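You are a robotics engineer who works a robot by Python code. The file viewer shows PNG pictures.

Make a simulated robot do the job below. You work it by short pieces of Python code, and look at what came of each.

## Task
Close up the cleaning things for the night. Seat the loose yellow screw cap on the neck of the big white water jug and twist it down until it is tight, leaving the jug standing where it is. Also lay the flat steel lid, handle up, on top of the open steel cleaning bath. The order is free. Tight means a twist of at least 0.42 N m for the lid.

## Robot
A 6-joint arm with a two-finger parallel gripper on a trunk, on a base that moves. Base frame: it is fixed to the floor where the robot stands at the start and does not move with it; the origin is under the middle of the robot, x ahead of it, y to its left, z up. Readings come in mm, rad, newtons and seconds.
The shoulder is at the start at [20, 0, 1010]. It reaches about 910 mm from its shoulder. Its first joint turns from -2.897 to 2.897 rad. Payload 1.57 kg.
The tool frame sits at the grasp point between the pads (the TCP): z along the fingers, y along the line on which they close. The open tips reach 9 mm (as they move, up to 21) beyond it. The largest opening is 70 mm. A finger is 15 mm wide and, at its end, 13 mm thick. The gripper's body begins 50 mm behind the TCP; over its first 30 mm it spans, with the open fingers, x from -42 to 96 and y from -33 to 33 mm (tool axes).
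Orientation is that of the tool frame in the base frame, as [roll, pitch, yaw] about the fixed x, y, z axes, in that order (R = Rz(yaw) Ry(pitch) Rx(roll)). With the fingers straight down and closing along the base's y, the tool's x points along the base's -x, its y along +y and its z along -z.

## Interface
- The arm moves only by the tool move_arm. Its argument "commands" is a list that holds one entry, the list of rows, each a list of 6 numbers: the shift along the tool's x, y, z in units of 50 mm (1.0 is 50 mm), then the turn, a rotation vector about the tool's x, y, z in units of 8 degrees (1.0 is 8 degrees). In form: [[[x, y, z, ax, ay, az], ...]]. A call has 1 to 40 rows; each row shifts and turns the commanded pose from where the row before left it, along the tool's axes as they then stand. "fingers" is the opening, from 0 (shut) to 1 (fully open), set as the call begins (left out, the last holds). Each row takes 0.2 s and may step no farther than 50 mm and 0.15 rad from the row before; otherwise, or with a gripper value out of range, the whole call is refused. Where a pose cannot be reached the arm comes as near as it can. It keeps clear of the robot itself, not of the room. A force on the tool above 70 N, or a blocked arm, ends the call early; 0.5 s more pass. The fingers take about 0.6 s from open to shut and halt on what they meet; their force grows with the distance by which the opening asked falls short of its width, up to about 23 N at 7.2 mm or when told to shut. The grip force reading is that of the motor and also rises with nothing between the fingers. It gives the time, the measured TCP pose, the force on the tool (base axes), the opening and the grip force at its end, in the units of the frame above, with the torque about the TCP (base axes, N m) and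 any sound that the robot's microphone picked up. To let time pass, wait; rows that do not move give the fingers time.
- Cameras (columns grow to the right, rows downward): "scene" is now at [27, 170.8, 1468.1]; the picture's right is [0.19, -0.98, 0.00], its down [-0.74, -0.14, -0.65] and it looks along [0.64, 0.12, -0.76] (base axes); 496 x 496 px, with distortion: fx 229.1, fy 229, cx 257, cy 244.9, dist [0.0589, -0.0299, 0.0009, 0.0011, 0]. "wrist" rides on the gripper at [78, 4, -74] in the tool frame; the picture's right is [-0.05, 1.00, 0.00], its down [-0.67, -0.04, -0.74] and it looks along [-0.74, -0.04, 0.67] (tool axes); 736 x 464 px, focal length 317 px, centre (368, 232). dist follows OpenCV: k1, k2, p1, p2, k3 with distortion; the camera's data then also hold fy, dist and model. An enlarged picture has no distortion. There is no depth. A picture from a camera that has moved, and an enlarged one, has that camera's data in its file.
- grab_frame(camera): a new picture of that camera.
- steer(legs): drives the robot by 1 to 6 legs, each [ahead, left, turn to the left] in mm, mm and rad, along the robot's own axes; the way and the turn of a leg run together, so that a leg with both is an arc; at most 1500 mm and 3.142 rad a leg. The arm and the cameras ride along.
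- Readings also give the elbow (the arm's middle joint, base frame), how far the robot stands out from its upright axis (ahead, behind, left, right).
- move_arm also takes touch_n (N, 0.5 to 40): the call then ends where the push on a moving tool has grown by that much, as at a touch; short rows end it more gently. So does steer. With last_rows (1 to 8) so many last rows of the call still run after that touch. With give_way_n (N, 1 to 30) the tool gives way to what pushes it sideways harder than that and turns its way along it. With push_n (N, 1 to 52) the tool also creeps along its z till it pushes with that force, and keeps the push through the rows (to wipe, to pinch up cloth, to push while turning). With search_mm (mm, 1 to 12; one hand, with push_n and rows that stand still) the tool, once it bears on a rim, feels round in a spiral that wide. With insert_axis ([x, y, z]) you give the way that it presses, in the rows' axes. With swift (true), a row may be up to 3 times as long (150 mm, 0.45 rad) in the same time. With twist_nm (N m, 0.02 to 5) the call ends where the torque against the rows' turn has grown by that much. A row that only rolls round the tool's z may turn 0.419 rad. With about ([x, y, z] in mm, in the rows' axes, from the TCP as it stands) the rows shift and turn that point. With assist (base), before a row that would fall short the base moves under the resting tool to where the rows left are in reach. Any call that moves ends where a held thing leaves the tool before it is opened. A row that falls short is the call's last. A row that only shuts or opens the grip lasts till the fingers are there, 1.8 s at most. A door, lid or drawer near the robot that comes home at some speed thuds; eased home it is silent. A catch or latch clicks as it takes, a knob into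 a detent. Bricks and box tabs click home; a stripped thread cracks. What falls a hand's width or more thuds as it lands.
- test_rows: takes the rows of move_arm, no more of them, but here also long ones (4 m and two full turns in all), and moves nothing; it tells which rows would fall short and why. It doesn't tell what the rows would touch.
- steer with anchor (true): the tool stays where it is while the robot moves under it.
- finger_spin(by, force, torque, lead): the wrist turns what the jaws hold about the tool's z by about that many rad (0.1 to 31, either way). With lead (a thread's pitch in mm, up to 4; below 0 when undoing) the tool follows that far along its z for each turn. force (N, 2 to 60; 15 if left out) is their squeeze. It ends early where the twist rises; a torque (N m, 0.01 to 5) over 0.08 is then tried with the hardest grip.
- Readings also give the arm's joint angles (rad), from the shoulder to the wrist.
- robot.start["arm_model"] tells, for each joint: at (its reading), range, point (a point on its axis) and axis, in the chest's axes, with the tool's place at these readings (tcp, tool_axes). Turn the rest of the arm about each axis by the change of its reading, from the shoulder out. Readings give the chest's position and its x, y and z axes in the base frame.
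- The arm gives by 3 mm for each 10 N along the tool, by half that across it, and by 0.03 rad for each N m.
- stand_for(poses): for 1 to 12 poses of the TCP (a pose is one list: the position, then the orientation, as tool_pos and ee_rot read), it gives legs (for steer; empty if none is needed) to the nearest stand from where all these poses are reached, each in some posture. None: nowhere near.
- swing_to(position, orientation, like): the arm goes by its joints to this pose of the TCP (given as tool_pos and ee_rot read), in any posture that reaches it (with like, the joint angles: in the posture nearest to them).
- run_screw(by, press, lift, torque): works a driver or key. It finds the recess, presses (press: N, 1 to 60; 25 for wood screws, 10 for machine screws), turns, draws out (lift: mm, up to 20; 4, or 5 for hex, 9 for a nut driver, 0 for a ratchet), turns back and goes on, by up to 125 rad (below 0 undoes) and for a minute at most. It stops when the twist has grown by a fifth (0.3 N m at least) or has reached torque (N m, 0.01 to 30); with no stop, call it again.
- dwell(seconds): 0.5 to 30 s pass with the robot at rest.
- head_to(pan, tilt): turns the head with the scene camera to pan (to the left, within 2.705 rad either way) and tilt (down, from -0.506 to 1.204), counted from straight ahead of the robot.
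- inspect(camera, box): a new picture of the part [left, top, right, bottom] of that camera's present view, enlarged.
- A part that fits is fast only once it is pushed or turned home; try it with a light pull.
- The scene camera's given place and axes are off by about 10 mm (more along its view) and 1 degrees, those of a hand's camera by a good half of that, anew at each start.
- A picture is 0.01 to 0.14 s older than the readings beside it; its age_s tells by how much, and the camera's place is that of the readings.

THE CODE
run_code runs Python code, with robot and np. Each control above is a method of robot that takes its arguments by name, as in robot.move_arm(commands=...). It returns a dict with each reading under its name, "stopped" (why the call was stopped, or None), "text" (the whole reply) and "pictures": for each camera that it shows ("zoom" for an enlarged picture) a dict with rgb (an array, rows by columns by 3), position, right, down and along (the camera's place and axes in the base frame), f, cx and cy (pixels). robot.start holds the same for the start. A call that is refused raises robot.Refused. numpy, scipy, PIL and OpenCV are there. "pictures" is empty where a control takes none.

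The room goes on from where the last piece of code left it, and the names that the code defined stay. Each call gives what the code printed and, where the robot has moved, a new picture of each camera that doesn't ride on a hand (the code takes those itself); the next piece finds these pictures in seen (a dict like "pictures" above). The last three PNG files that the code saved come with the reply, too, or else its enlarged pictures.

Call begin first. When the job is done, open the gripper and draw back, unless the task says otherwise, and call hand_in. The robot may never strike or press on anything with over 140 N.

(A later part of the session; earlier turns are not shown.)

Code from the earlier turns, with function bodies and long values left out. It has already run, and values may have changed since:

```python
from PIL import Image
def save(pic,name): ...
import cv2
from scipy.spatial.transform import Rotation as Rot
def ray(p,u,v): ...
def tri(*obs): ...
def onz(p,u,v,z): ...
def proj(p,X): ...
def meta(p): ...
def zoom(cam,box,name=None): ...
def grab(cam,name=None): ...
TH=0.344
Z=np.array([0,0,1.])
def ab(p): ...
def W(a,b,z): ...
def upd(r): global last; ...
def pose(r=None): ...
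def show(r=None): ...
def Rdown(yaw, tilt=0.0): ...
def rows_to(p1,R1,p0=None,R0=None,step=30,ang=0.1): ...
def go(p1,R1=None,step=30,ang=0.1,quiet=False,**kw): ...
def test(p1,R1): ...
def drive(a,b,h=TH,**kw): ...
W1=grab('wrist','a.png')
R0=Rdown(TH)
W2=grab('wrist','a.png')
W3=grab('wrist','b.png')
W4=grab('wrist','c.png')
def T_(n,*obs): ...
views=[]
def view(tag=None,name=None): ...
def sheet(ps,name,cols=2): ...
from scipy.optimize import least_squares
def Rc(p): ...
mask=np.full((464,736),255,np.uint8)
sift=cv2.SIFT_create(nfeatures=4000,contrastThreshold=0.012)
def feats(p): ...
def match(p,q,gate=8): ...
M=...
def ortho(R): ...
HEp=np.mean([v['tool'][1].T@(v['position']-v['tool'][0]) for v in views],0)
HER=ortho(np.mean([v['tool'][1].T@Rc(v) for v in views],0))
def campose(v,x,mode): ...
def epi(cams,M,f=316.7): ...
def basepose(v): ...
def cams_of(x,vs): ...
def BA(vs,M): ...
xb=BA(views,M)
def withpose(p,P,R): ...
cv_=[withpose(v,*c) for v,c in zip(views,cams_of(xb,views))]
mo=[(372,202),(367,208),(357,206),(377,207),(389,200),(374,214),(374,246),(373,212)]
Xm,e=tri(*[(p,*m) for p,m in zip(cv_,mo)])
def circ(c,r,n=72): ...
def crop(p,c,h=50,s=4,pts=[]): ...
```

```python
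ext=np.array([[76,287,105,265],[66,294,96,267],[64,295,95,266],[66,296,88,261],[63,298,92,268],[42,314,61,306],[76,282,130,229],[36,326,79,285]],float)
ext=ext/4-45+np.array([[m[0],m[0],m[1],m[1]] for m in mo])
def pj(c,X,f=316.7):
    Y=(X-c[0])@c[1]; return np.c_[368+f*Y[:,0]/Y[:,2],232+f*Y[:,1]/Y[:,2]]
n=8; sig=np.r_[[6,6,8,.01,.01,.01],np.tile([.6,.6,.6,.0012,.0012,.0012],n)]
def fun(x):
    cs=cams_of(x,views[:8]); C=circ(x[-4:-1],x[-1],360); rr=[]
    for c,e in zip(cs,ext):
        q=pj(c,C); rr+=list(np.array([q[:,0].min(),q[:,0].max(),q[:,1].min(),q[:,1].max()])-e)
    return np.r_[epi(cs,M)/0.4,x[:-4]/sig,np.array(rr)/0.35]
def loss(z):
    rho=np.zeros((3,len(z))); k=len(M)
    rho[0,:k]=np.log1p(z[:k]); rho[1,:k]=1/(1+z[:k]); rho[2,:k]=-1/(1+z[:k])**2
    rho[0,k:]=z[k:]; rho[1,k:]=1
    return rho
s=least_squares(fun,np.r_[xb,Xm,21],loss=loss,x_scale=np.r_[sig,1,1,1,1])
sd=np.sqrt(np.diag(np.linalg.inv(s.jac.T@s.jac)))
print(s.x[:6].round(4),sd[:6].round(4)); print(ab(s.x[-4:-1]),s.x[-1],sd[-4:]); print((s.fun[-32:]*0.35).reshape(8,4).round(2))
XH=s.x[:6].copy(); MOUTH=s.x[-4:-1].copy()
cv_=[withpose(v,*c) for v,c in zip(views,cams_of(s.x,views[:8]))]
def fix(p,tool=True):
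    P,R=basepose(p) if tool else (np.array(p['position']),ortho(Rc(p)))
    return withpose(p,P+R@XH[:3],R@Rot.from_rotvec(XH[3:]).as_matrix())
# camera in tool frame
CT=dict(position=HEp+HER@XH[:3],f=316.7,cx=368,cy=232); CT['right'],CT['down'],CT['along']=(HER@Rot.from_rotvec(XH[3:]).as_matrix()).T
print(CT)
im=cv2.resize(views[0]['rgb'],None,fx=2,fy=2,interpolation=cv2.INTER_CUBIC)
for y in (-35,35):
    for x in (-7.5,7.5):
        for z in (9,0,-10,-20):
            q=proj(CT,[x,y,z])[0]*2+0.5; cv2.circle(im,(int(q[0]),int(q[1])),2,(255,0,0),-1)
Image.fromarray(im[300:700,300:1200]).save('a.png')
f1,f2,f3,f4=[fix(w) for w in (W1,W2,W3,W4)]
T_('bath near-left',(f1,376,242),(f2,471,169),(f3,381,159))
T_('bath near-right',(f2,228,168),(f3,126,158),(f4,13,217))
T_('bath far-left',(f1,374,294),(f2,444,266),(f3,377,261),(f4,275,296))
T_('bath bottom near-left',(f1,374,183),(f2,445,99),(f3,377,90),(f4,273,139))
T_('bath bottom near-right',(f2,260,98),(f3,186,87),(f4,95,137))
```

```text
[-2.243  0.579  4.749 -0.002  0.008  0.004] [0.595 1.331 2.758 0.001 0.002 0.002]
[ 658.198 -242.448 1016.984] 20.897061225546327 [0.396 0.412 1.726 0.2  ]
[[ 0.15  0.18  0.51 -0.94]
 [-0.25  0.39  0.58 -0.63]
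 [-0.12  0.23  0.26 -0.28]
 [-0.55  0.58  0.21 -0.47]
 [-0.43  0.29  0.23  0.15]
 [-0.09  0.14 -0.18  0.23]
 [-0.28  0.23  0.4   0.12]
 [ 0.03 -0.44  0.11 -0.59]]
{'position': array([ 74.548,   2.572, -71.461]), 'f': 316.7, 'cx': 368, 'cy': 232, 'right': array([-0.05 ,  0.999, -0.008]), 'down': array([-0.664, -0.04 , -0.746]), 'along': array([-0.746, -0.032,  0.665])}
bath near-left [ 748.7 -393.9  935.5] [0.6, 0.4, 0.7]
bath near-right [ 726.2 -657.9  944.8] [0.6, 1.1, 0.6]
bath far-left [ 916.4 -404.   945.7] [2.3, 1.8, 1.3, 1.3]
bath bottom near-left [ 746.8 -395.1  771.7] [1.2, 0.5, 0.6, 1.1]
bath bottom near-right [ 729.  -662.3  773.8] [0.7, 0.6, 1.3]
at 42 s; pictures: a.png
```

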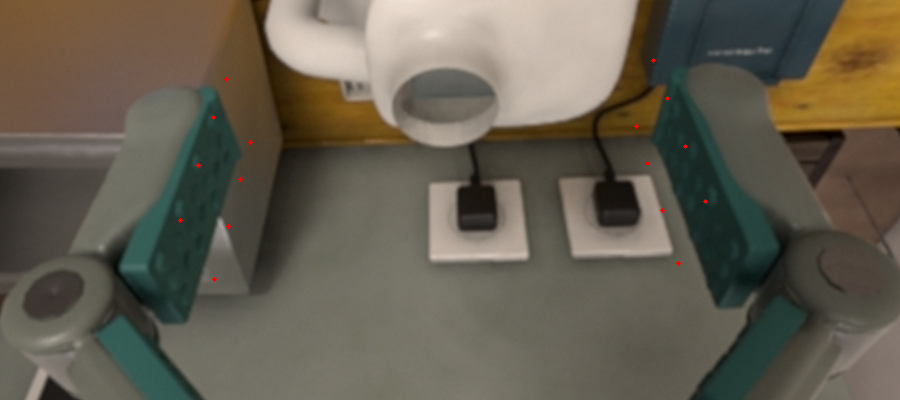

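```python
go(W(480,-242,1150),R0)
drive(100,-70)
go(W(470,200,1050),R0)
robot.head_to(pan=0.0,tilt=0.85)
v=view('c0','a.png')
```

```text
t 43.9 stop None | pos [531.9, -66.2, 1149.7] ab [ 478.4 -241.7 1149.7] rot [-3.14, 0.002, -2.799] F [-0.3, -0.4, -0.3] Tq [0.03, 0.0, -0.01] gap 69.5 grip 0.1 
   q [-0.141, 0.103, 0.0, 1.639, 0.0, 1.398, 0.14] base [127.3, -273.2, 0.346]
   err [1.6 0.3 0.3] [0.001 0.002 0.001]
t 46.2 stop None | pos [523.0, 180.6, 1148.4] ab [ 553.3   -6.4 1148.4] rot [-3.138, 0.0, -2.796] F [-0.2, 0.8, 0.1] Tq [-0.01, 0.0, 0.0] gap 69.5 grip 0.1 
   q [-0.138, 0.105, 0.0, 1.637, 0.0, 1.4, 0.136] base [118.9, -31.9, 0.342]
   base ab [101.176 -70.131   0.   ] [496.0, 365.0, 314.0, 326.0]
t 48.6 stop None | pos [375.9, 345.6, 1052.0] ab [ 470.4  198.6 1052. ] rot [-3.14, -0.001, -2.797] F [0.2, -0.3, 0.6] Tq [-0.01, -0.01, 0.02] gap 69.5 grip 0.0 
   q [-0.656, 0.169, 0.0, 1.836, 0.0, 1.136, 0.654] base [118.9, -31.7, 0.342]
   err [-0.9  1.2 -2. ] [ 0.002 -0.    -0.001]
at 51 s; pictures: scene, a.png
```

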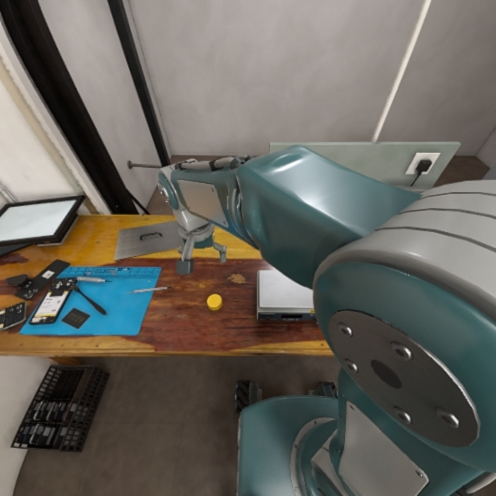

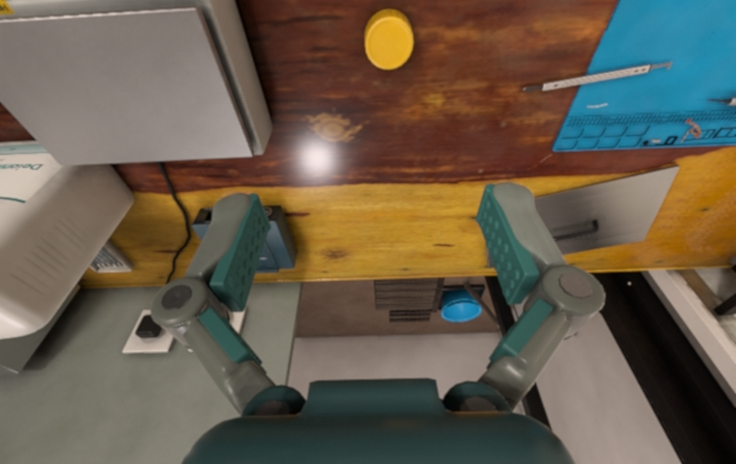

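```python
T_('cap',(fix(views[-1]),389,43),(cv_[3],690,143))
cvs=[]
for (a,b,z,yw) in [(455,215,880,0),(480,245,870,-0.9),(480,190,870,0.7)]:
    r=go(W(a,b,z),Rdown(TH+yw),quiet=True); print(r['stopped'],ab(r['tool_pos']))
    cvs.append(view('c'))
sheet(cvs,'a.png')
```

```text
cap [505.9 217.8 773.9] [0.6, 0.6]
None [455.252 214.32  879.6  ]
None [480.756 244.592 869.7  ]
None [477.67  191.205 871.2  ]
at 62 s; pictures: scene, a.png
```

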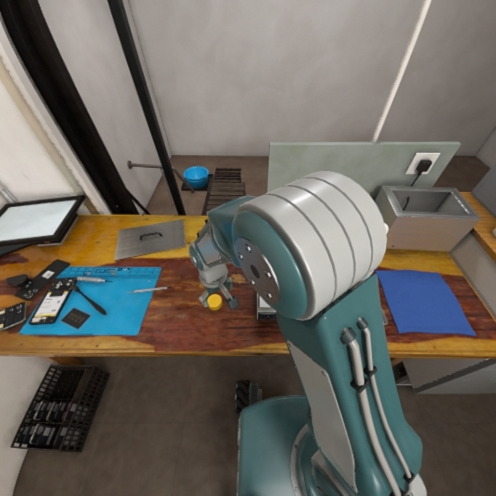

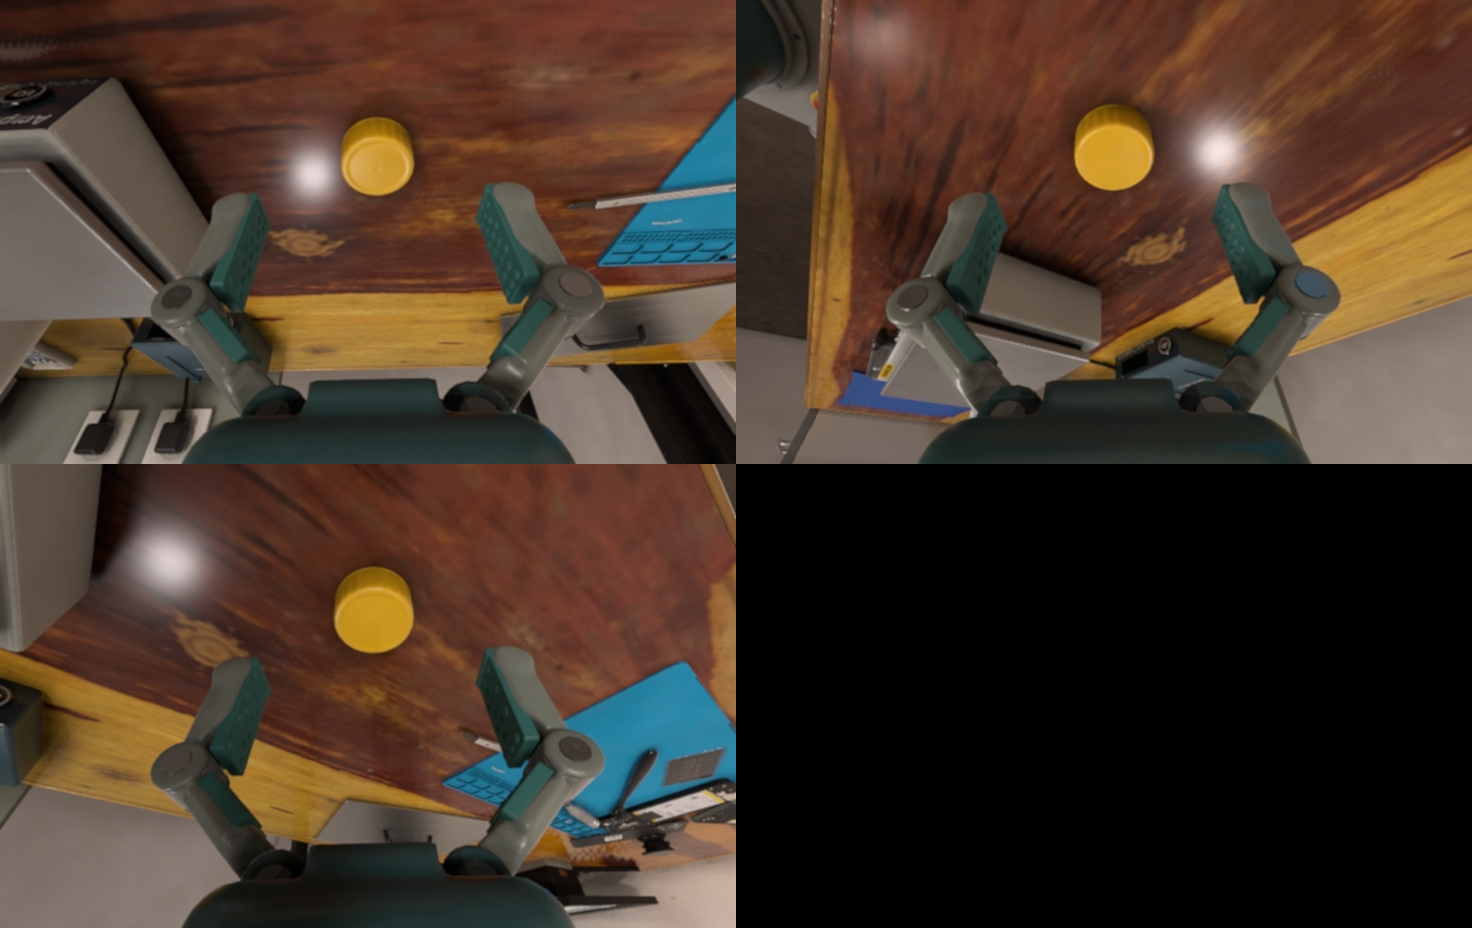

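```python
def capcontour(p,seed):
    hsv=cv2.cvtColor(p['rgb'],cv2.COLOR_RGB2HSV).astype(int)
    rgb=p['rgb'].astype(int)
    m=((rgb[...,1]-rgb[...,2]>55)&(hsv[...,0]>14)&(hsv[...,0]<30)&(hsv[...,1]>150)).astype(np.uint8)
    m=cv2.morphologyEx(m,cv2.MORPH_OPEN,np.ones((3,3),np.uint8))
    n,l=cv2.connectedComponents(m); m=(l==l[seed[1],seed[0]]).astype(np.uint8)
    c=max(cv2.findContours(m,cv2.RETR_EXTERNAL,cv2.CHAIN_APPROX_NONE)[0],key=len)[:,0]
    return c.astype(float)
D=np.array([[np.cos(t),np.sin(t)] for t in np.linspace(0,2*np.pi,24,endpoint=False)])
def cylpts(c,r,h,bev=1.5):
    c=np.array(c,float); return np.vstack([circ(c,r-bev),circ(c-[0,0,bev],r),circ(c-[0,0,h],r)])
fs=[fix(p) for p in cvs]
cs=[capcontour(p,sd_) for p,sd_ in zip(fs,[(378,163),(378,155),(374,153)])]
def f(x): return np.concatenate([(proj(p,cylpts(x[:3],x[3],x[4]))@D.T).max(0)-((c@D.T).max(0)+0.3) for p,c in zip(fs,cs)])
s=least_squares(f,np.r_[W(506,218,780),23,20]); print(ab(s.x[:3]),s.x[3:],np.std(s.fun)); CAP=s.x[:3].copy(); CAPr,CAPh=s.x[3:]
sheet([crop(p,c.mean(0),h=55,s=4,pts=[cylpts(CAP,CAPr,CAPh)[::3]]) for p,c in zip(fs,cs)],'a.png',3)
for p in fs: feats(p)
for i,j in ((0,1),(0,2),(1,2)):
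    m=match(fs[i],fs[j],3); X=np.array([tri((fs[i],*u),(fs[j],*v))[0] for u,v in m]); print(len(X),np.sort(X[:,2]).round(0))
```

```text
[506.898 217.071 783.615] [23.555 23.09 ] 0.8041737967813113
40 [755. 756. 757. 757. 757. 757. 758. 758. 758. 759. 759. 759. 759. 759. 759. 759. 759. 759. 759. 759. 759. 759. 759. 759. 759. 759. 759. 759. 759.
 759. 759. 759. 760. 760. 760. 760. 760. 760. 760. 761.]
54 [701. 710. 749. 754. 755. 755. 756. 756. 756. 758. 758. 758. 758. 758. 759. 759. 759. 760. 760. 760. 761. 761. 761. 761. 761. 761. 762. 762. 762.
 762. 762. 762. 762. 762. 762. 762. 762. 762. 762. 762. 762. 763. 763. 763. 763. 763. 763. 763. 764. 764. 765. 768. 770. 789.]
17 [745. 758. 758. 758. 758. 759. 759. 759. 759. 759. 760. 760. 760. 760. 760. 760. 760.]
at 62 s; pictures: a.png
```

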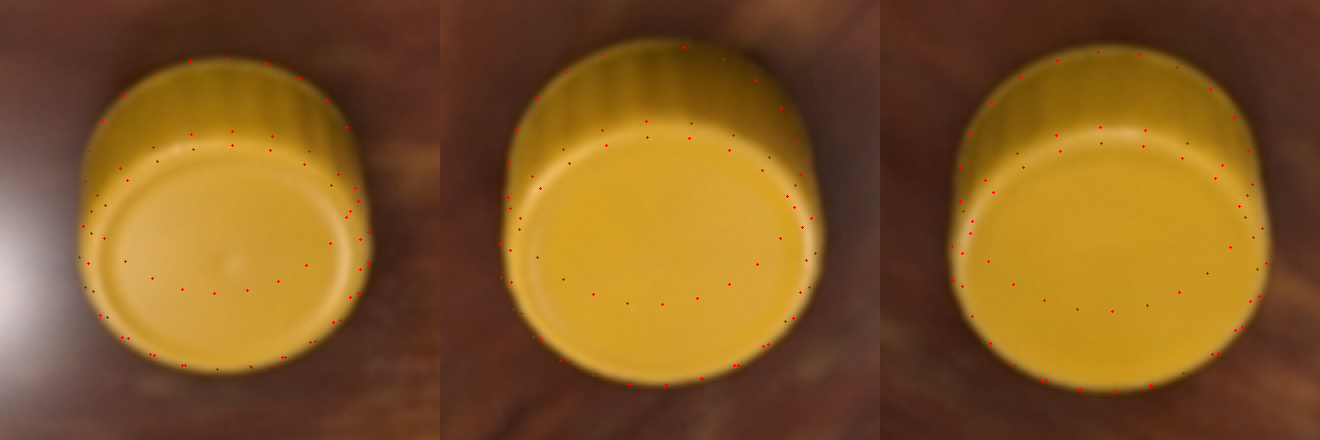

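```python
go(W(440,217,830),R0,fingers=47/70)
go(W(440,217,792),R0)
p=view('t','a.png')
r=go(W(440,217,765),R0,step=2,touch_n=3)
print(r['text'])
r=upd(robot.dwell(seconds=0.5)); show(r)
go(W(440,217,830),R0)
```

```text
t 63.9 stop None | pos [342.6, 350.9, 827.6] ab [440.9 214.8 827.6] rot [-3.138, 0.001, -2.794] F [-1.3, 0.4, -0.1] Tq [0.03, 0.03, 0.01] gap 46.6 grip 0.0 
   q [-0.733, 0.51, 0.0, 2.087, -0.003, 0.545, 0.731] base [118.9, -31.7, 0.342]
   err [-1.6  1.8  2.4] [ 0.003  0.002 -0.004]
t 64.7 stop None | pos [341.5, 353.5, 791.9] ab [440.7 217.6 791.9] rot [3.137, -0.002, -2.792] F [0.0, 0.4, -0.1] Tq [-0.03, 0.0, -0.03] gap 46.6 grip 0.1 
   q [-0.735, 0.597, 0.0, 2.082, 0.01, 0.459, 0.717] base [118.9, -31.7, 0.342]
   err [-0.5 -0.8  0.1] [-0.004 -0.003 -0.006]
t 68.2 stop stopped in row 10: the force on the tool changed by as much as was asked; the commanded pose now lies on the row's line, as far along as the tool got | pos [339.7, 354.3, 776.6] ab [439.3 219.  776.6] rot [3.141, 0.002, -2.798] F [-0.4, 0.4, 1.1] Tq [-0.03, 0.02, 0.01] gap 46.6 grip 0.2 
   q [-0.738, 0.63, 0.0, 2.082, 0.002, 0.424, 0.737] base [118.8, -31.7, 0.342]
   err [  1.3  -1.6 -11.6] [-0.001  0.002  0.   ]
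t: 68.2
tool_pos: [339.7, 354.3, 776.6]
ee_rot: [3.141, 0.002, -2.798]
contact_force: [-0.4, 0.4, 1.1]
wrist_torque: [-0.03, 0.02, 0.01]
finger_gap: 46.6
grasp_force: 0.2
joint angles: [-0.738, 0.63, 0.0, 2.082, 0.002, 0.424, 0.737]
elbow: [253.9, 189.2, 1280.5]
joints allow a turn about the tool's z of: [2.269, -3.665]
robot x, y, heading: [118.8, -31.7, 0.342]
stands out: [397.0, 364.0, 349.0, 327.0]
chest position: [119.2, -31.2, 1009.0]
chest axes: [[0.9418, 0.3361, -0.001], [-0.3361, 0.9418, -0.002], [0.0003, 0.0022, 1.0]]
head pan, tilt: [-0.002, 0.848]
stopped in row 10: the force on the tool changed by as much as was asked; the commanded pose now lies on the row's line, as far along as the tool got
t 68.7 stop None | pos [339.9, 354.3, 776.6] ab [439.5 218.9 776.6] rot [3.141, 0.004, -2.798] F [-0.4, 0.1, 1.1] Tq [-0.05, 0.04, 0.02] gap 46.6 grip 0.1 
   q [-0.738, 0.63, 0.0, 2.082, 0.0, 0.424, 0.737] base [118.9, -31.7, 0.342]
t 70.2 stop None | pos [342.1, 351.6, 831.4] ab [440.6 215.6 831.4] rot [3.141, 0.004, -2.798] F [-0.6, 0.2, -0.2] Tq [0.04, 0.0, -0.04] gap 46.6 grip 0.0 
   q [-0.733, 0.503, 0.0, 2.091, 0.0, 0.543, 0.733] base [118.8, -31.7, 0.342]
   err [-1.1  1.1 -1.4] [-0.002  0.004  0.   ]
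at 70 s; pictures: scene, a.png
```

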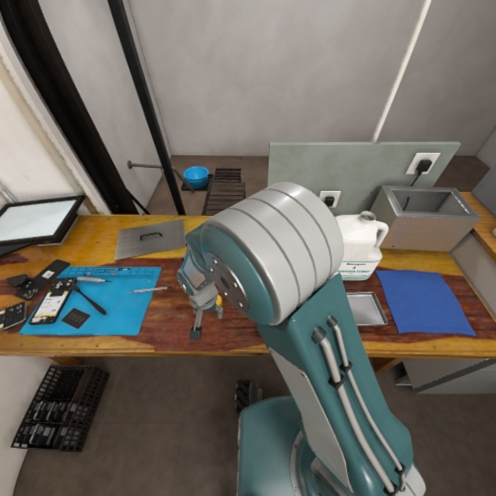

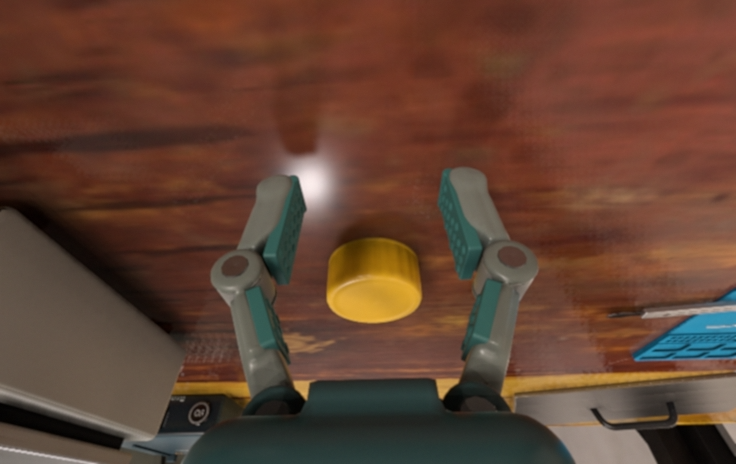

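```python
go(np.r_[CAP[:2],830],R0,fingers=1.0)
go(np.r_[CAP[:2],795],R0,step=12)
go(np.r_[CAP[:2],782.5],R0,step=5,touch_n=5)
p=view('g','a.png'); show()
fp=fix(p); im=crop(fp,(372,190),h=110,s=3,pts=[cylpts(CAP,24,24)[::2]]); save(im,'b.png')
```

```text
t 71.3 stop None | pos [403.5, 374.1, 828.7] ab [506.  216.1 828.7] rot [3.141, -0.005, -2.799] F [0.4, 0.0, -1.1] Tq [0.01, 0.05, 0.01] gap 69.8 grip 0.0 
   q [-0.641, 0.602, 0.0, 1.902, 0.007, 0.641, 0.635] base [118.9, -31.7, 0.342]
   err [0.5 1.2 1.3] [ 0.001 -0.005  0.001]
t 72.2 stop None | pos [405.1, 376.7, 795.0] ab [508.4 218.  795. ] rot [3.141, -0.004, -2.799] F [-0.3, 0.5, -0.7] Tq [0.0, -0.03, -0.01] gap 69.8 grip 0.1 
   q [-0.642, 0.675, 0.0, 1.894, 0.005, 0.572, 0.639] base [118.9, -31.7, 0.342]
   err [-1.1 -1.4  0. ] [ 0.001 -0.004  0.001]
t 73.2 stop None | pos [403.4, 375.3, 781.3] ab [506.3 217.3 781.3] rot [-3.139, 0.007, -2.799] F [-0.3, -0.4, -0.6] Tq [0.0, 0.0, 0.03] gap 69.8 grip 0.1 
   q [-0.644, 0.698, 0.0, 1.902, -0.005, 0.534, 0.649] base [118.9, -31.7, 0.342]
   err [0.6 0.  1.2] [0.    0.007 0.001]
t 74.2 stop None | pos [403.3, 375.3, 781.4] ab [506.2 217.3 781.4] rot [-3.139, 0.007, -2.799] F [0.1, 0.9, 0.0] Tq [0.0, -0.02, 0.0] gap 69.8 grip 0.0 
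   q [-0.644, 0.698, 0.0, 1.902, -0.005, 0.534, 0.649] base [118.9, -31.7, 0.342]
at 74 s; pictures: scene, a.png, b.png
```

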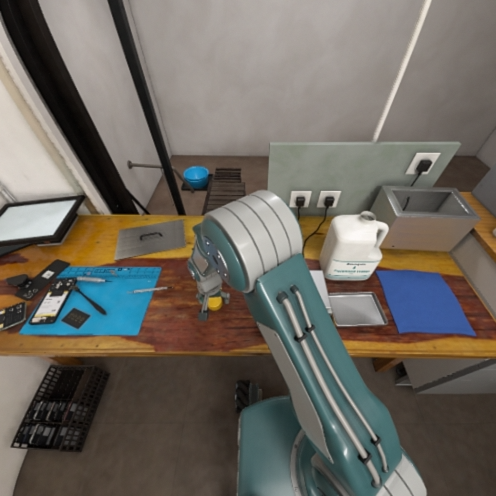

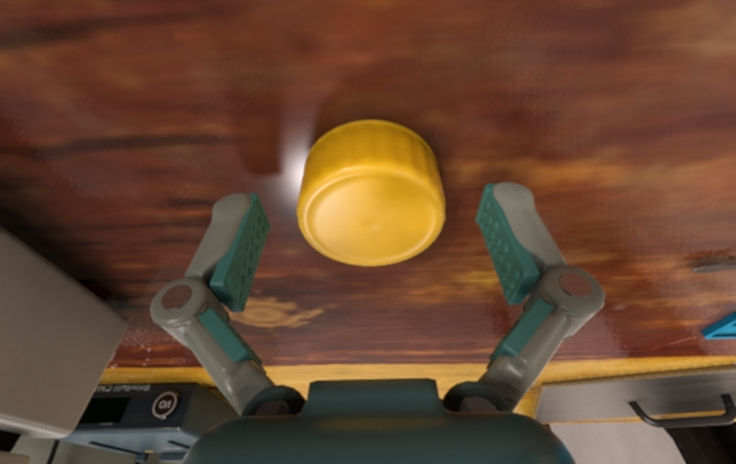

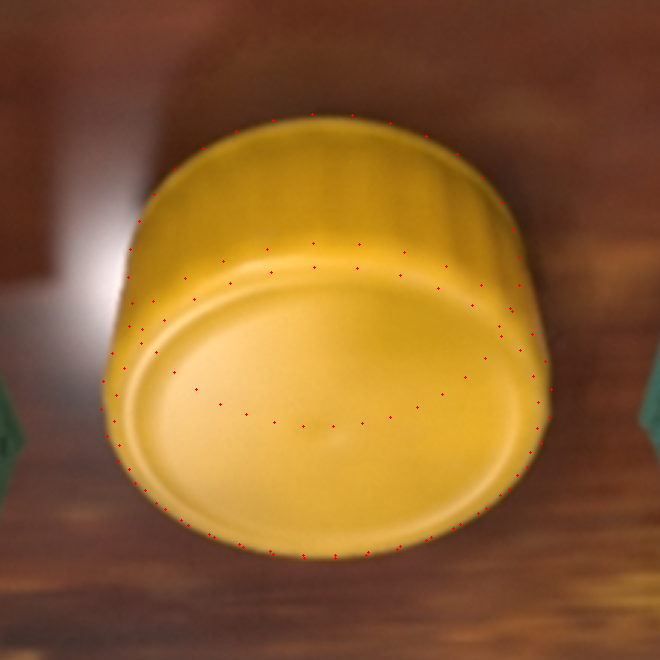

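```python
go(np.r_[CAP[:2],783],R0)
r=upd(robot.move_arm(commands=[[[0]*6]*5],fingers=0)); show(r)
Pg,Rg=pose()
g1=view('g1')
go(np.r_[CAP[:2],830],R0,step=10)
g2=view('g2')
go(W(500,200,1090),R0)
g3=view('g3')
sheet([g1,g2,g3],'a.png')
```

```text
t 74.8 stop None | pos [404.6, 375.7, 783.4] ab [507.6 217.2 783.4] rot [-3.141, -0.006, -2.791] F [-0.4, -0.5, -0.5] Tq [0.01, 0.0, 0.0] gap 69.8 grip 0.1 
   q [-0.641, 0.698, 0.0, 1.894, 0.005, 0.553, 0.628] base [118.8, -31.7, 0.342]
   err [-0.6 -0.4 -0.4] [ 0.003 -0.005 -0.007]
t 76.4 stop None | pos [405.4, 374.7, 786.8] ab [508.  216.  786.8] rot [-3.141, 0.001, -2.791] F [0.6, -0.2, 4.4] Tq [-0.12, 0.0, 0.02] gap 48.0 grip 22.9 
   q [-0.642, 0.695, 0.0, 1.897, 0.002, 0.548, 0.632] base [118.8, -31.7, 0.342]
t 78.8 stop None | pos [402.7, 375.7, 827.2] ab [505.8 217.9 827.2] rot [-3.14, -0.001, -2.799] F [-0.5, -0.3, -0.7] Tq [-0.02, 0.01, 0.01] gap 48.0 grip 22.5 
   q [-0.644, 0.606, 0.0, 1.902, 0.002, 0.634, 0.642] base [118.9, -31.7, 0.342]
   err [ 1.3 -0.4  2.8] [ 0.002 -0.     0.001]
t 82.1 stop None | pos [405.8, 356.6, 1091.8] ab [ 502.3  198.8 1091.8] rot [-3.14, -0.001, -2.799] F [0.5, 0.9, 0.4] Tq [0.0, -0.01, -0.03] gap 48.0 grip 23.1 
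   q [-0.62, 0.209, 0.0, 1.672, 0.0, 1.262, 0.62] base [118.8, -31.7, 0.342]
   err [-2.5  0.3 -1.8] [ 0.002 -0.     0.001]
at 83 s; pictures: scene, a.png
```

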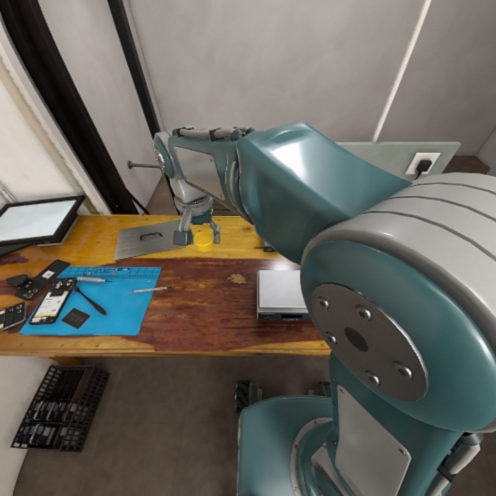

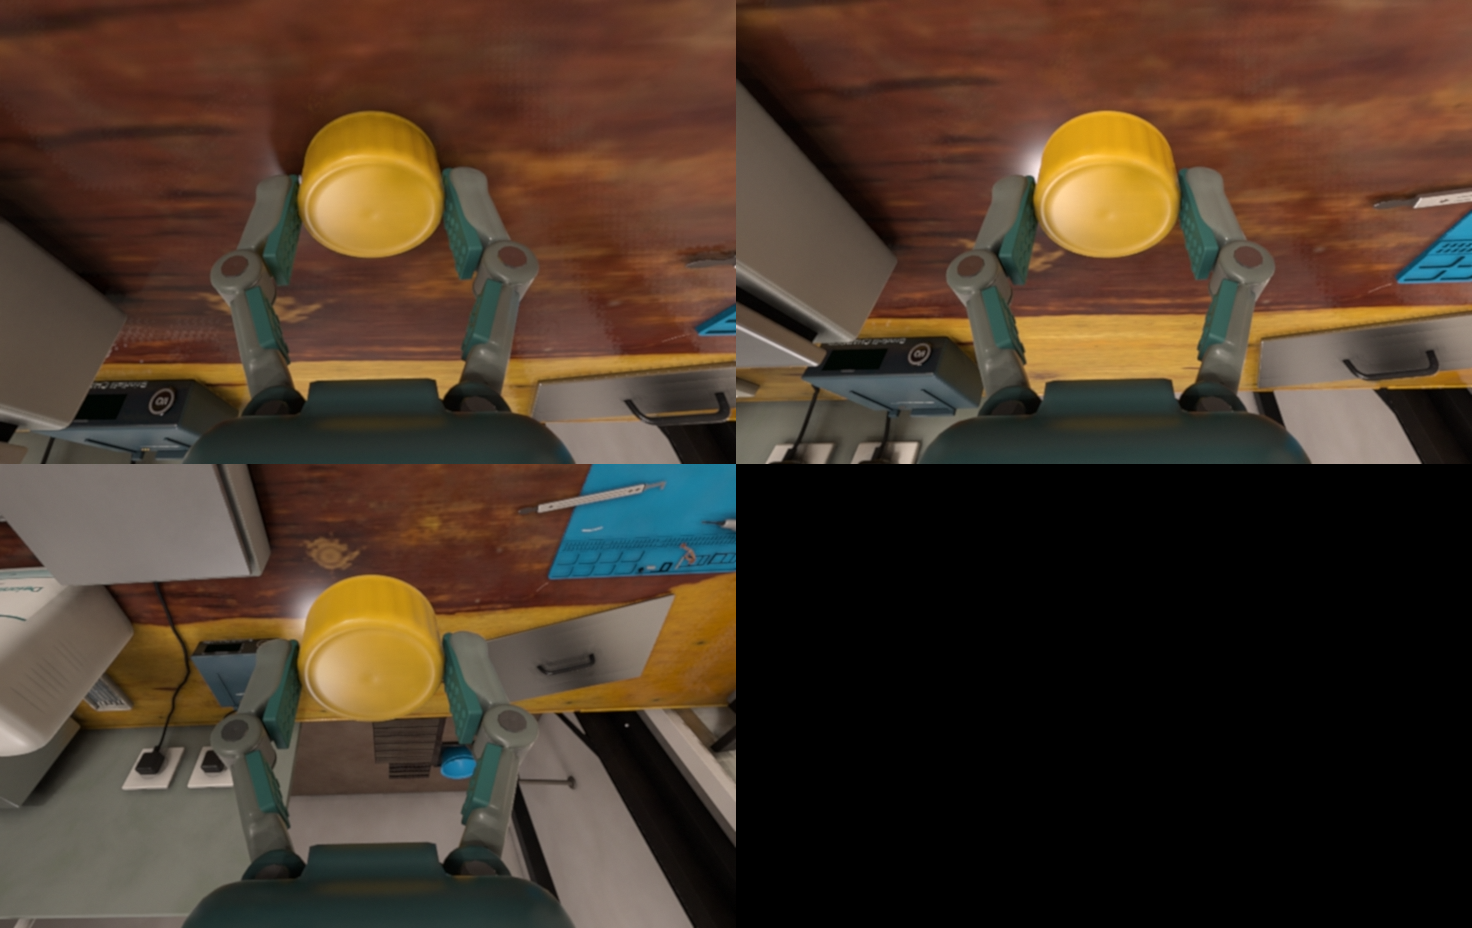

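```python
c=capcontour(g2,(372,200))
def capfit(c):
    def f(x):
        ct=np.array([x[0],x[1],x[2]]); pts=np.vstack([circ(ct,24-1.5),circ(ct+[0,0,1.5],24),circ(ct+[0,0,24],24)])
        return (proj(CT,pts)@D.T).max(0)-((c@D.T).max(0)+0.3)
    s=least_squares(f,[0,0,2.]); print('cap top in tool',s.x,np.std(s.fun)); return s.x
capT=capfit(c)
go(W(520,-242,1100),R0)
mv=[]
for (a,b,z,yw) in [(570,-242,1085,0),(610,-170,1085,-1.0),(610,-310,1085,1.0)]:
    r=go(W(a,b,z),Rdown(TH+yw),quiet=True); print(r['stopped'],ab(r['tool_pos']),r['joint angles'])
    mv.append(view('m'))
sheet(mv,'a.png')
fm=[fix(p) for p in mv]
sheet([crop(p,proj(p,MOUTH)[0],h=50,s=4,pts=[circ(MOUTH,20.9,36)]) for p in fm],'b.png',3)
```

```text
cap top in tool [0.702 0.624 1.972] 1.239185758818091
t 86.9 stop None | pos [569.7, -51.9, 1097.6] ab [ 518.8 -241.  1097.6] rot [3.137, -0.001, -2.799] F [-0.7, -0.2, -0.5] Tq [0.01, -0.01, -0.02] gap 48.0 grip 22.6 
   q [0.405, 0.115, 0.0, 1.773, 0.002, 1.255, -0.407] base [118.8, -31.7, 0.342]
   err [ 1.5 -0.5  2.4] [-0.004 -0.002  0.001]
None [ 569.217 -240.565 1083.1  ] [0.363, 0.251, 0.0, 1.637, 0.002, 1.255, -0.365]
None [ 610.464 -172.275 1085.   ] [0.202, 0.298, 0.0, 1.564, 0.0, 1.272, 0.789]
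None [ 609.443 -309.15  1086.   ] [0.452, 0.428, 0.0, 1.374, -0.005, 1.342, -1.449]
at 99 s; pictures: scene, a.png, b.png
```

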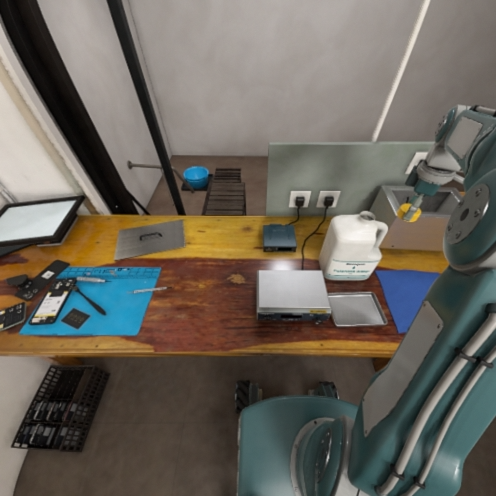

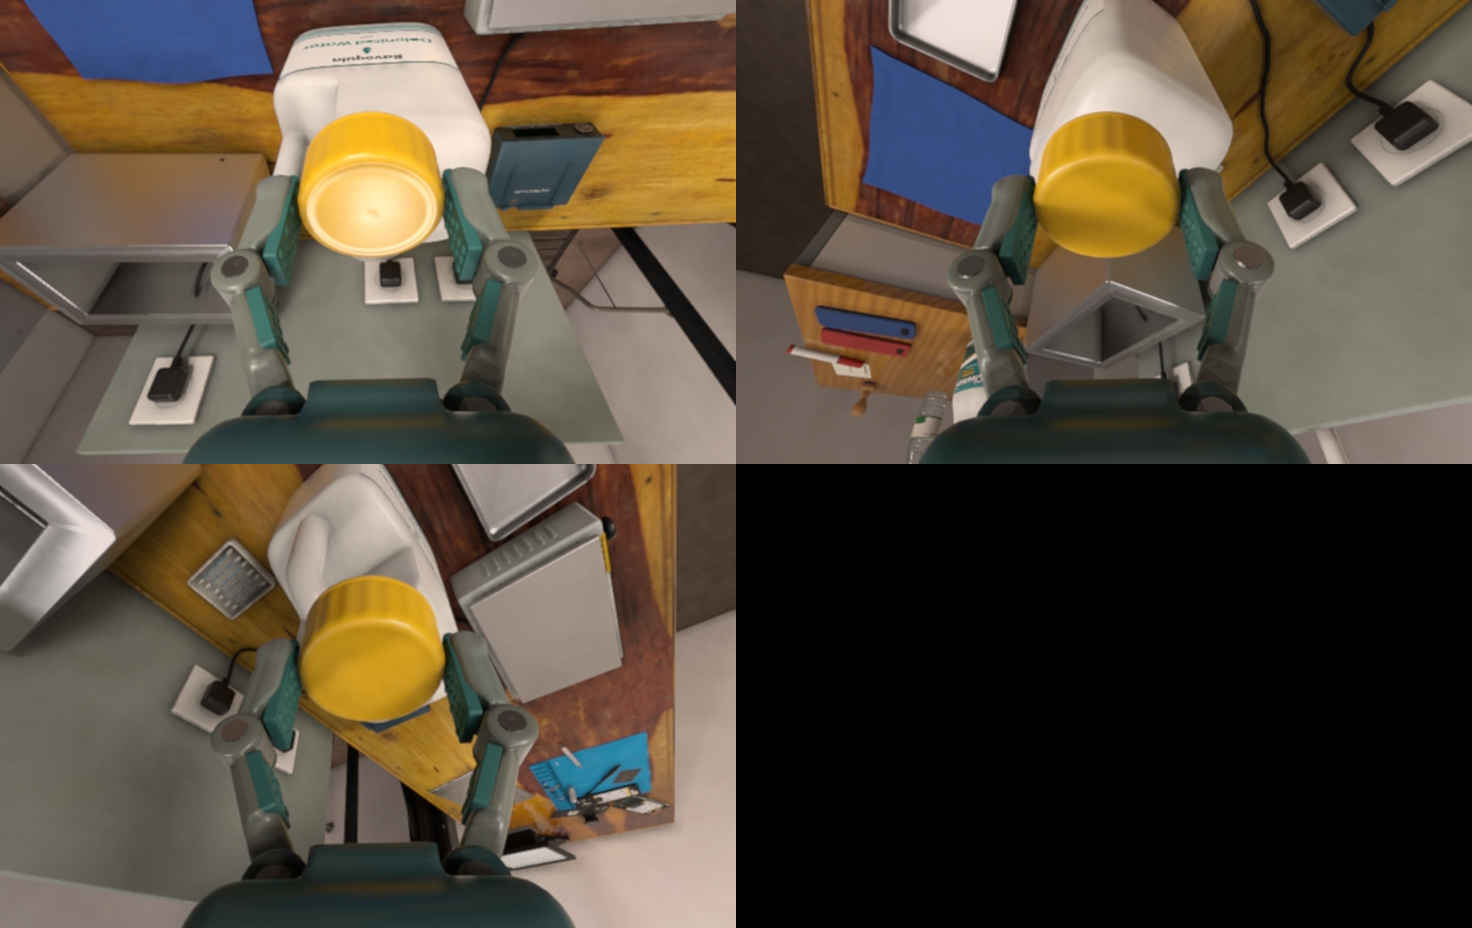

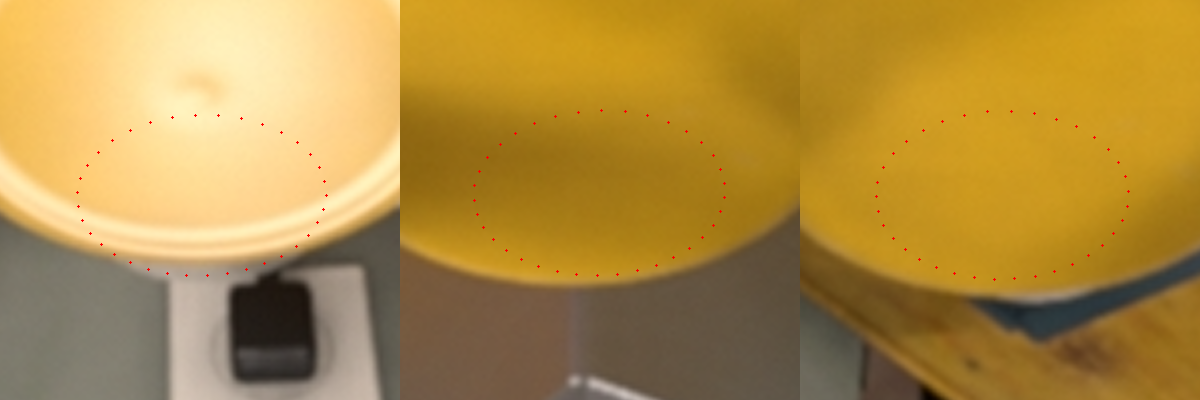

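```python
mv=[]
for yw in (1.3,0,-1.3):
    d=np.array([np.cos(TH+yw),np.sin(TH+yw),0])
    r=go(MOUTH+d*18+Z*100,Rdown(TH+yw),quiet=True); print(r['stopped'],ab(r['tool_pos']),r['joint angles'])
    mv.append(view('m'))
sheet(mv,'a.png')
fm=[fix(p) for p in mv]
mc=[np.round(proj(p,MOUTH)[0]) for p in fm]; print(mc)
sheet([crop(p,c,h=55,s=4,pts=[circ(MOUTH,20.9,36)]) for p,c in zip(fm,mc)],'b.png',3)
```

```text
None [ 661.59 -224.37 1116.9 ] [0.276, 0.475, 0.0, 1.218, 0.002, 1.445, -1.581]
None [ 676.633 -243.462 1116.7  ] [0.298, 0.545, 0.0, 1.103, -0.003, 1.496, -0.3]
None [ 662.861 -259.667 1116.7  ] [0.332, 0.515, 0.0, 1.152, -0.002, 1.471, 0.976]
[array([366.,  49.]), array([367.,  49.]), array([365.,  49.])]
at 109 s; pictures: scene, a.png, b.png
```

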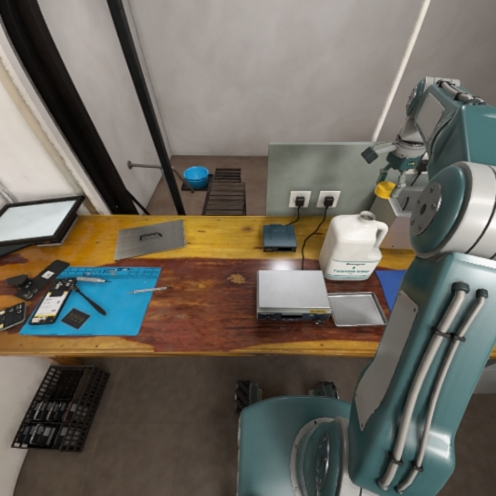

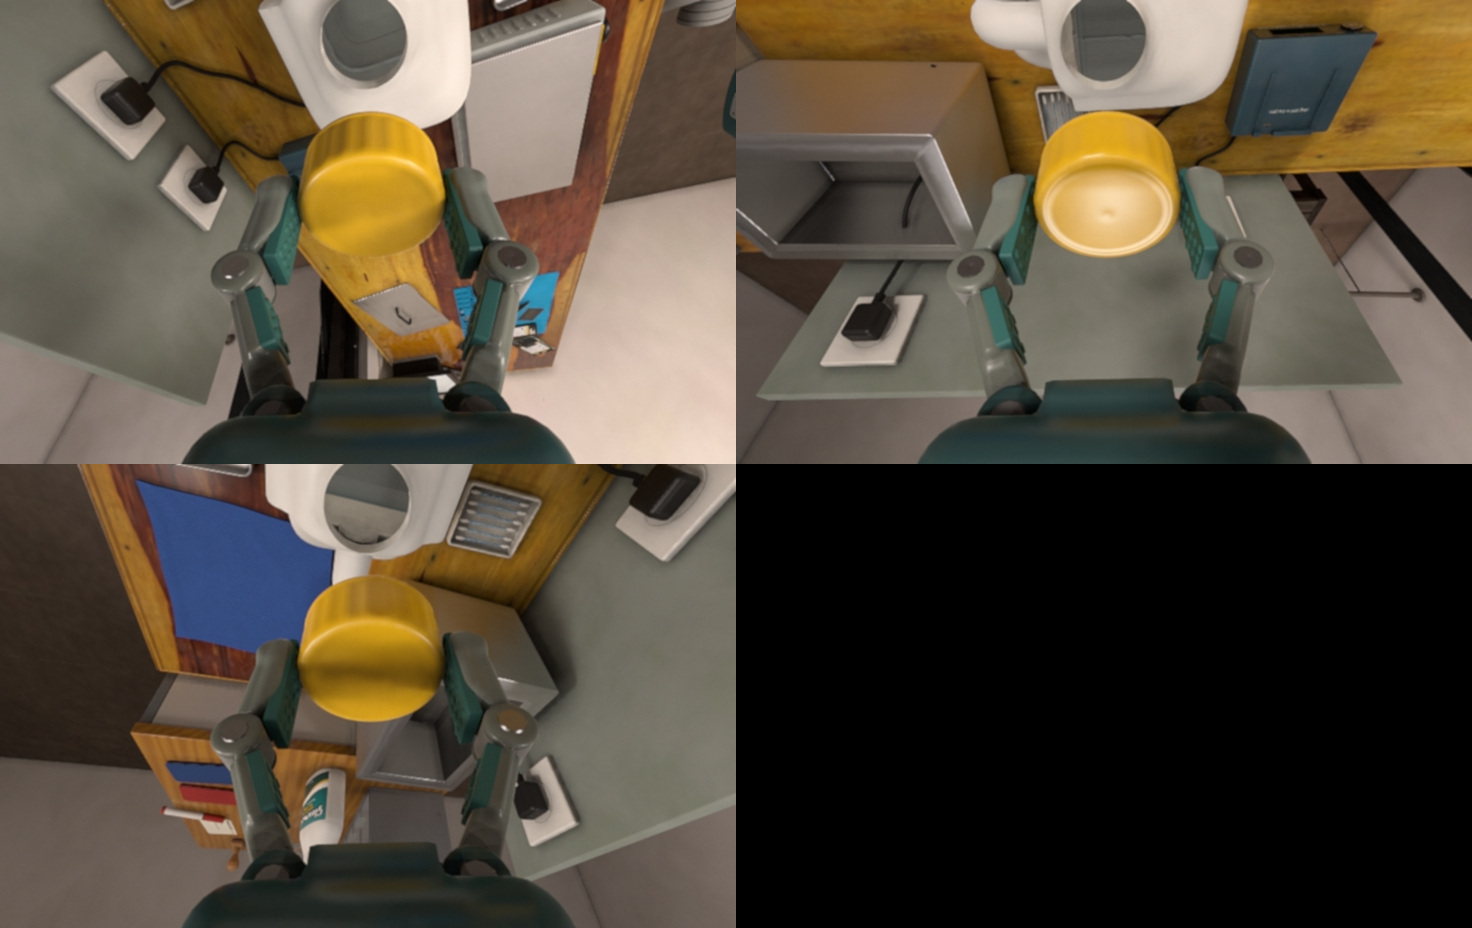

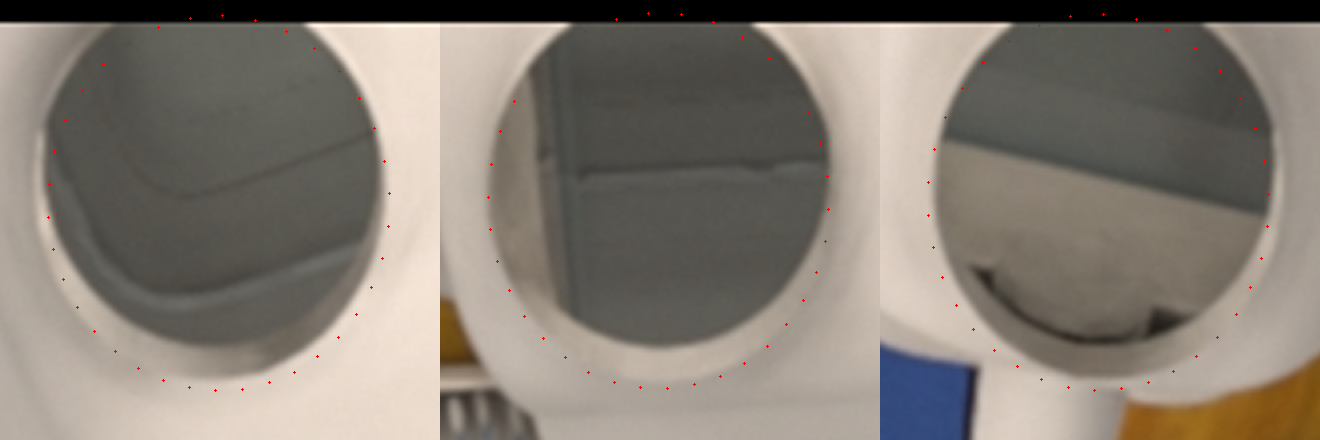

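```python
MOUTH=W(659.0,-242.4,1017)
YW=2.2; Rs=Rdown(TH+YW)
go(MOUTH+Z*100,Rdown(TH+0.3),quiet=True,ang=0.14)
go(MOUTH+Z*100,Rs,ang=0.14)
off=Rs@np.array([0.5,0.3,0])
go(MOUTH-off+Z*55,Rs,step=12)
go(MOUTH-off+Z*37,Rs,step=6)
robot.head_to(pan=-0.4,tilt=0.65)
p=view('h','a.png')
sc=grab('scene'); u,v=proj(sc,MOUTH)[0]; print(u,v)
zoom('scene',[u-40,v-45,u+40,v+35],'b.png'); show()
```

```text
t 115.9 stop None | pos [702.5, -5.8, 1116.6] ab [ 659.4 -242.4 1116.6] rot [-3.136, -0.002, -0.596] F [-0.1, 0.4, 0.2] Tq [-0.01, 0.01, 0.0] gap 48.0 grip 22.3 
   q [0.309, 0.483, 0.0, 1.203, 0.003, 1.45, -2.513] base [118.9, -31.7, 0.342]
   err [-0.4 -0.1  0.4] [-0.004  0.005 -0.002]
t 117.0 stop None | pos [702.2, -5.1, 1071.8] ab [ 659.3 -241.6 1071.8] rot [-3.138, 0.0, -0.596] F [1.1, -0.9, -0.1] Tq [0.01, 0.01, -0.02] gap 48.0 grip 22.4 
   q [0.307, 0.492, 0.0, 1.312, 0.003, 1.332, -2.512] base [118.9, -31.7, 0.342]
   err [-0.3 -0.3  0.2] [-0.003  0.002 -0.002]
t 118.0 stop None | pos [700.4, -5.8, 1054.1] ab [ 657.4 -241.7 1054.1] rot [3.138, 0.001, -0.595] F [0.2, 0.8, -0.5] Tq [0.02, -0.03, -0.05] gap 48.0 grip 23.0 
   q [0.309, 0.503, 0.0, 1.349, 0.0, 1.293, -2.512] base [118.9, -31.7, 0.342]
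   err [ 1.5  0.4 -0.1] [ 0.002 -0.003 -0.003]
274.77778675545665 249.04767602180974
t 120.2 stop None | pos [700.6, -5.6, 1054.4] ab [ 657.7 -241.6 1054.4] rot [3.138, 0.001, -0.595] F [-1.1, -0.2, -0.2] Tq [0.01, -0.01, -0.01] gap 48.0 grip 22.3 
   q [0.307, 0.503, 0.0, 1.346, 0.0, 1.295, -2.512] base [118.9, -31.7, 0.342]
at 120 s; pictures: scene, a.png, b.png
```

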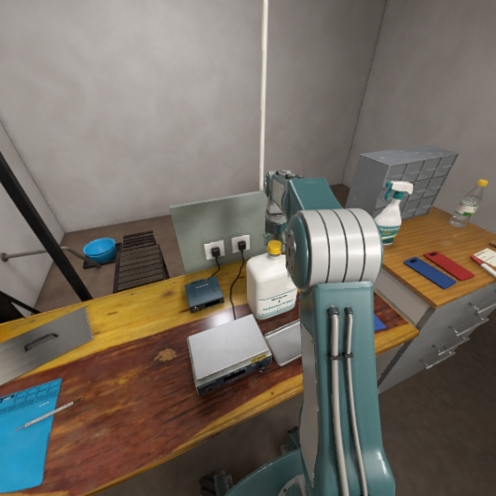

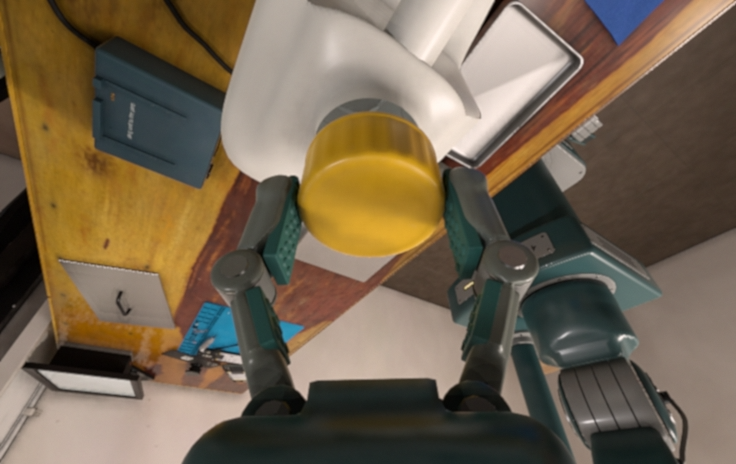

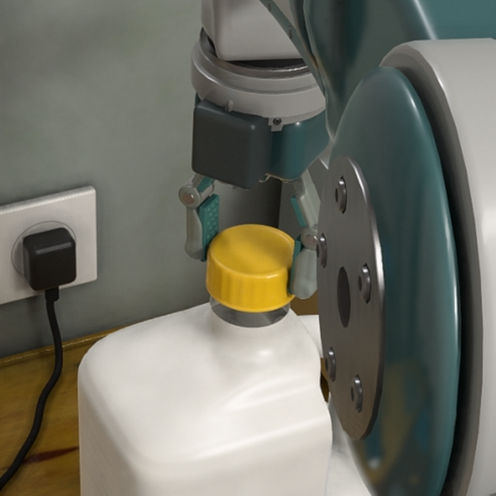

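```python
r=go(MOUTH-off+Z*30,Rs,step=3,touch_n=4)
r=go(MOUTH-off+Z*6,Rs,step=1.5,touch_n=4)
print(r['text'])
p=view('h','a.png'); show()
zoom('scene',[u-40,v-45,u+40,v+35],'b.png')
```

```text
t 121.2 stop stopped in row 2: the force on the tool changed by as much as was asked; the commanded pose now lies on the row's line, as far along as the tool got | pos [701.7, -6.6, 1053.2] ab [ 658.4 -242.9 1053.2] rot [3.138, 0.001, -0.595] F [-0.2, -1.0, 0.6] Tq [0.0, -0.01, 0.04] gap 48.0 grip 22.5 
   q [0.307, 0.504, 0.0, 1.346, 0.0, 1.295, -2.512] base [118.9, -31.7, 0.342]
   err [ 0.2  1.2 -6.2] [ 0.002 -0.003 -0.003]
t 124.2 stop stopped in row 12: the force on the tool changed by as much as was asked; the commanded pose now lies on the row's line, as far along as the tool got | pos [702.4, -5.8, 1037.8] ab [ 659.3 -242.3 1037.8] rot [-3.139, 0.005, -0.596] F [-0.7, -1.7, -0.4] Tq [0.1, -0.07, 0.01] gap 48.0 grip 22.4 
   q [0.307, 0.513, 0.0, 1.375, 0.003, 1.253, -2.512] base [118.8, -31.7, 0.342]
   err [ -0.5   0.4 -14.8] [-0.005 -0.003 -0.002]
t: 124.2
tool_pos: [702.4, -5.8, 1037.8]
ee_rot: [-3.139, 0.005, -0.596]
contact_force: [-0.7, -1.7, -0.4]
wrist_torque: [0.1, -0.07, 0.01]
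finger_gap: 48.0
grasp_force: 22.4
joint angles: [0.307, 0.513, 0.0, 1.375, 0.003, 1.253, -2.512]
elbow: [350.6, -21.5, 1306.9]
joints allow a turn about the tool's z of: [5.411, -0.349]
robot x, y, heading: [118.8, -31.7, 0.342]
stands out: [626.0, 363.0, 313.0, 327.0]
chest position: [121.8, -32.7, 1008.6]
chest axes: [[0.9419, 0.336, -0.0014], [-0.336, 0.9419, 0.0002], [0.0014, 0.0003, 1.0]]
head pan, tilt: [-0.4, 0.651]
stopped in row 12: the force on the tool changed by as much as was asked; the commanded pose now lies on the row's line, as far along as the tool got
t 125.2 stop None | pos [702.5, -5.8, 1037.8] ab [ 659.4 -242.4 1037.8] rot [-3.141, 0.005, -0.596] F [-0.8, -2.1, -1.5] Tq [0.08, -0.1, 0.0] gap 48.0 grip 22.7 
   q [0.307, 0.513, 0.0, 1.375, 0.003, 1.253, -2.512] base [118.9, -31.7, 0.342]
at 125 s; pictures: scene, a.png, b.png
```

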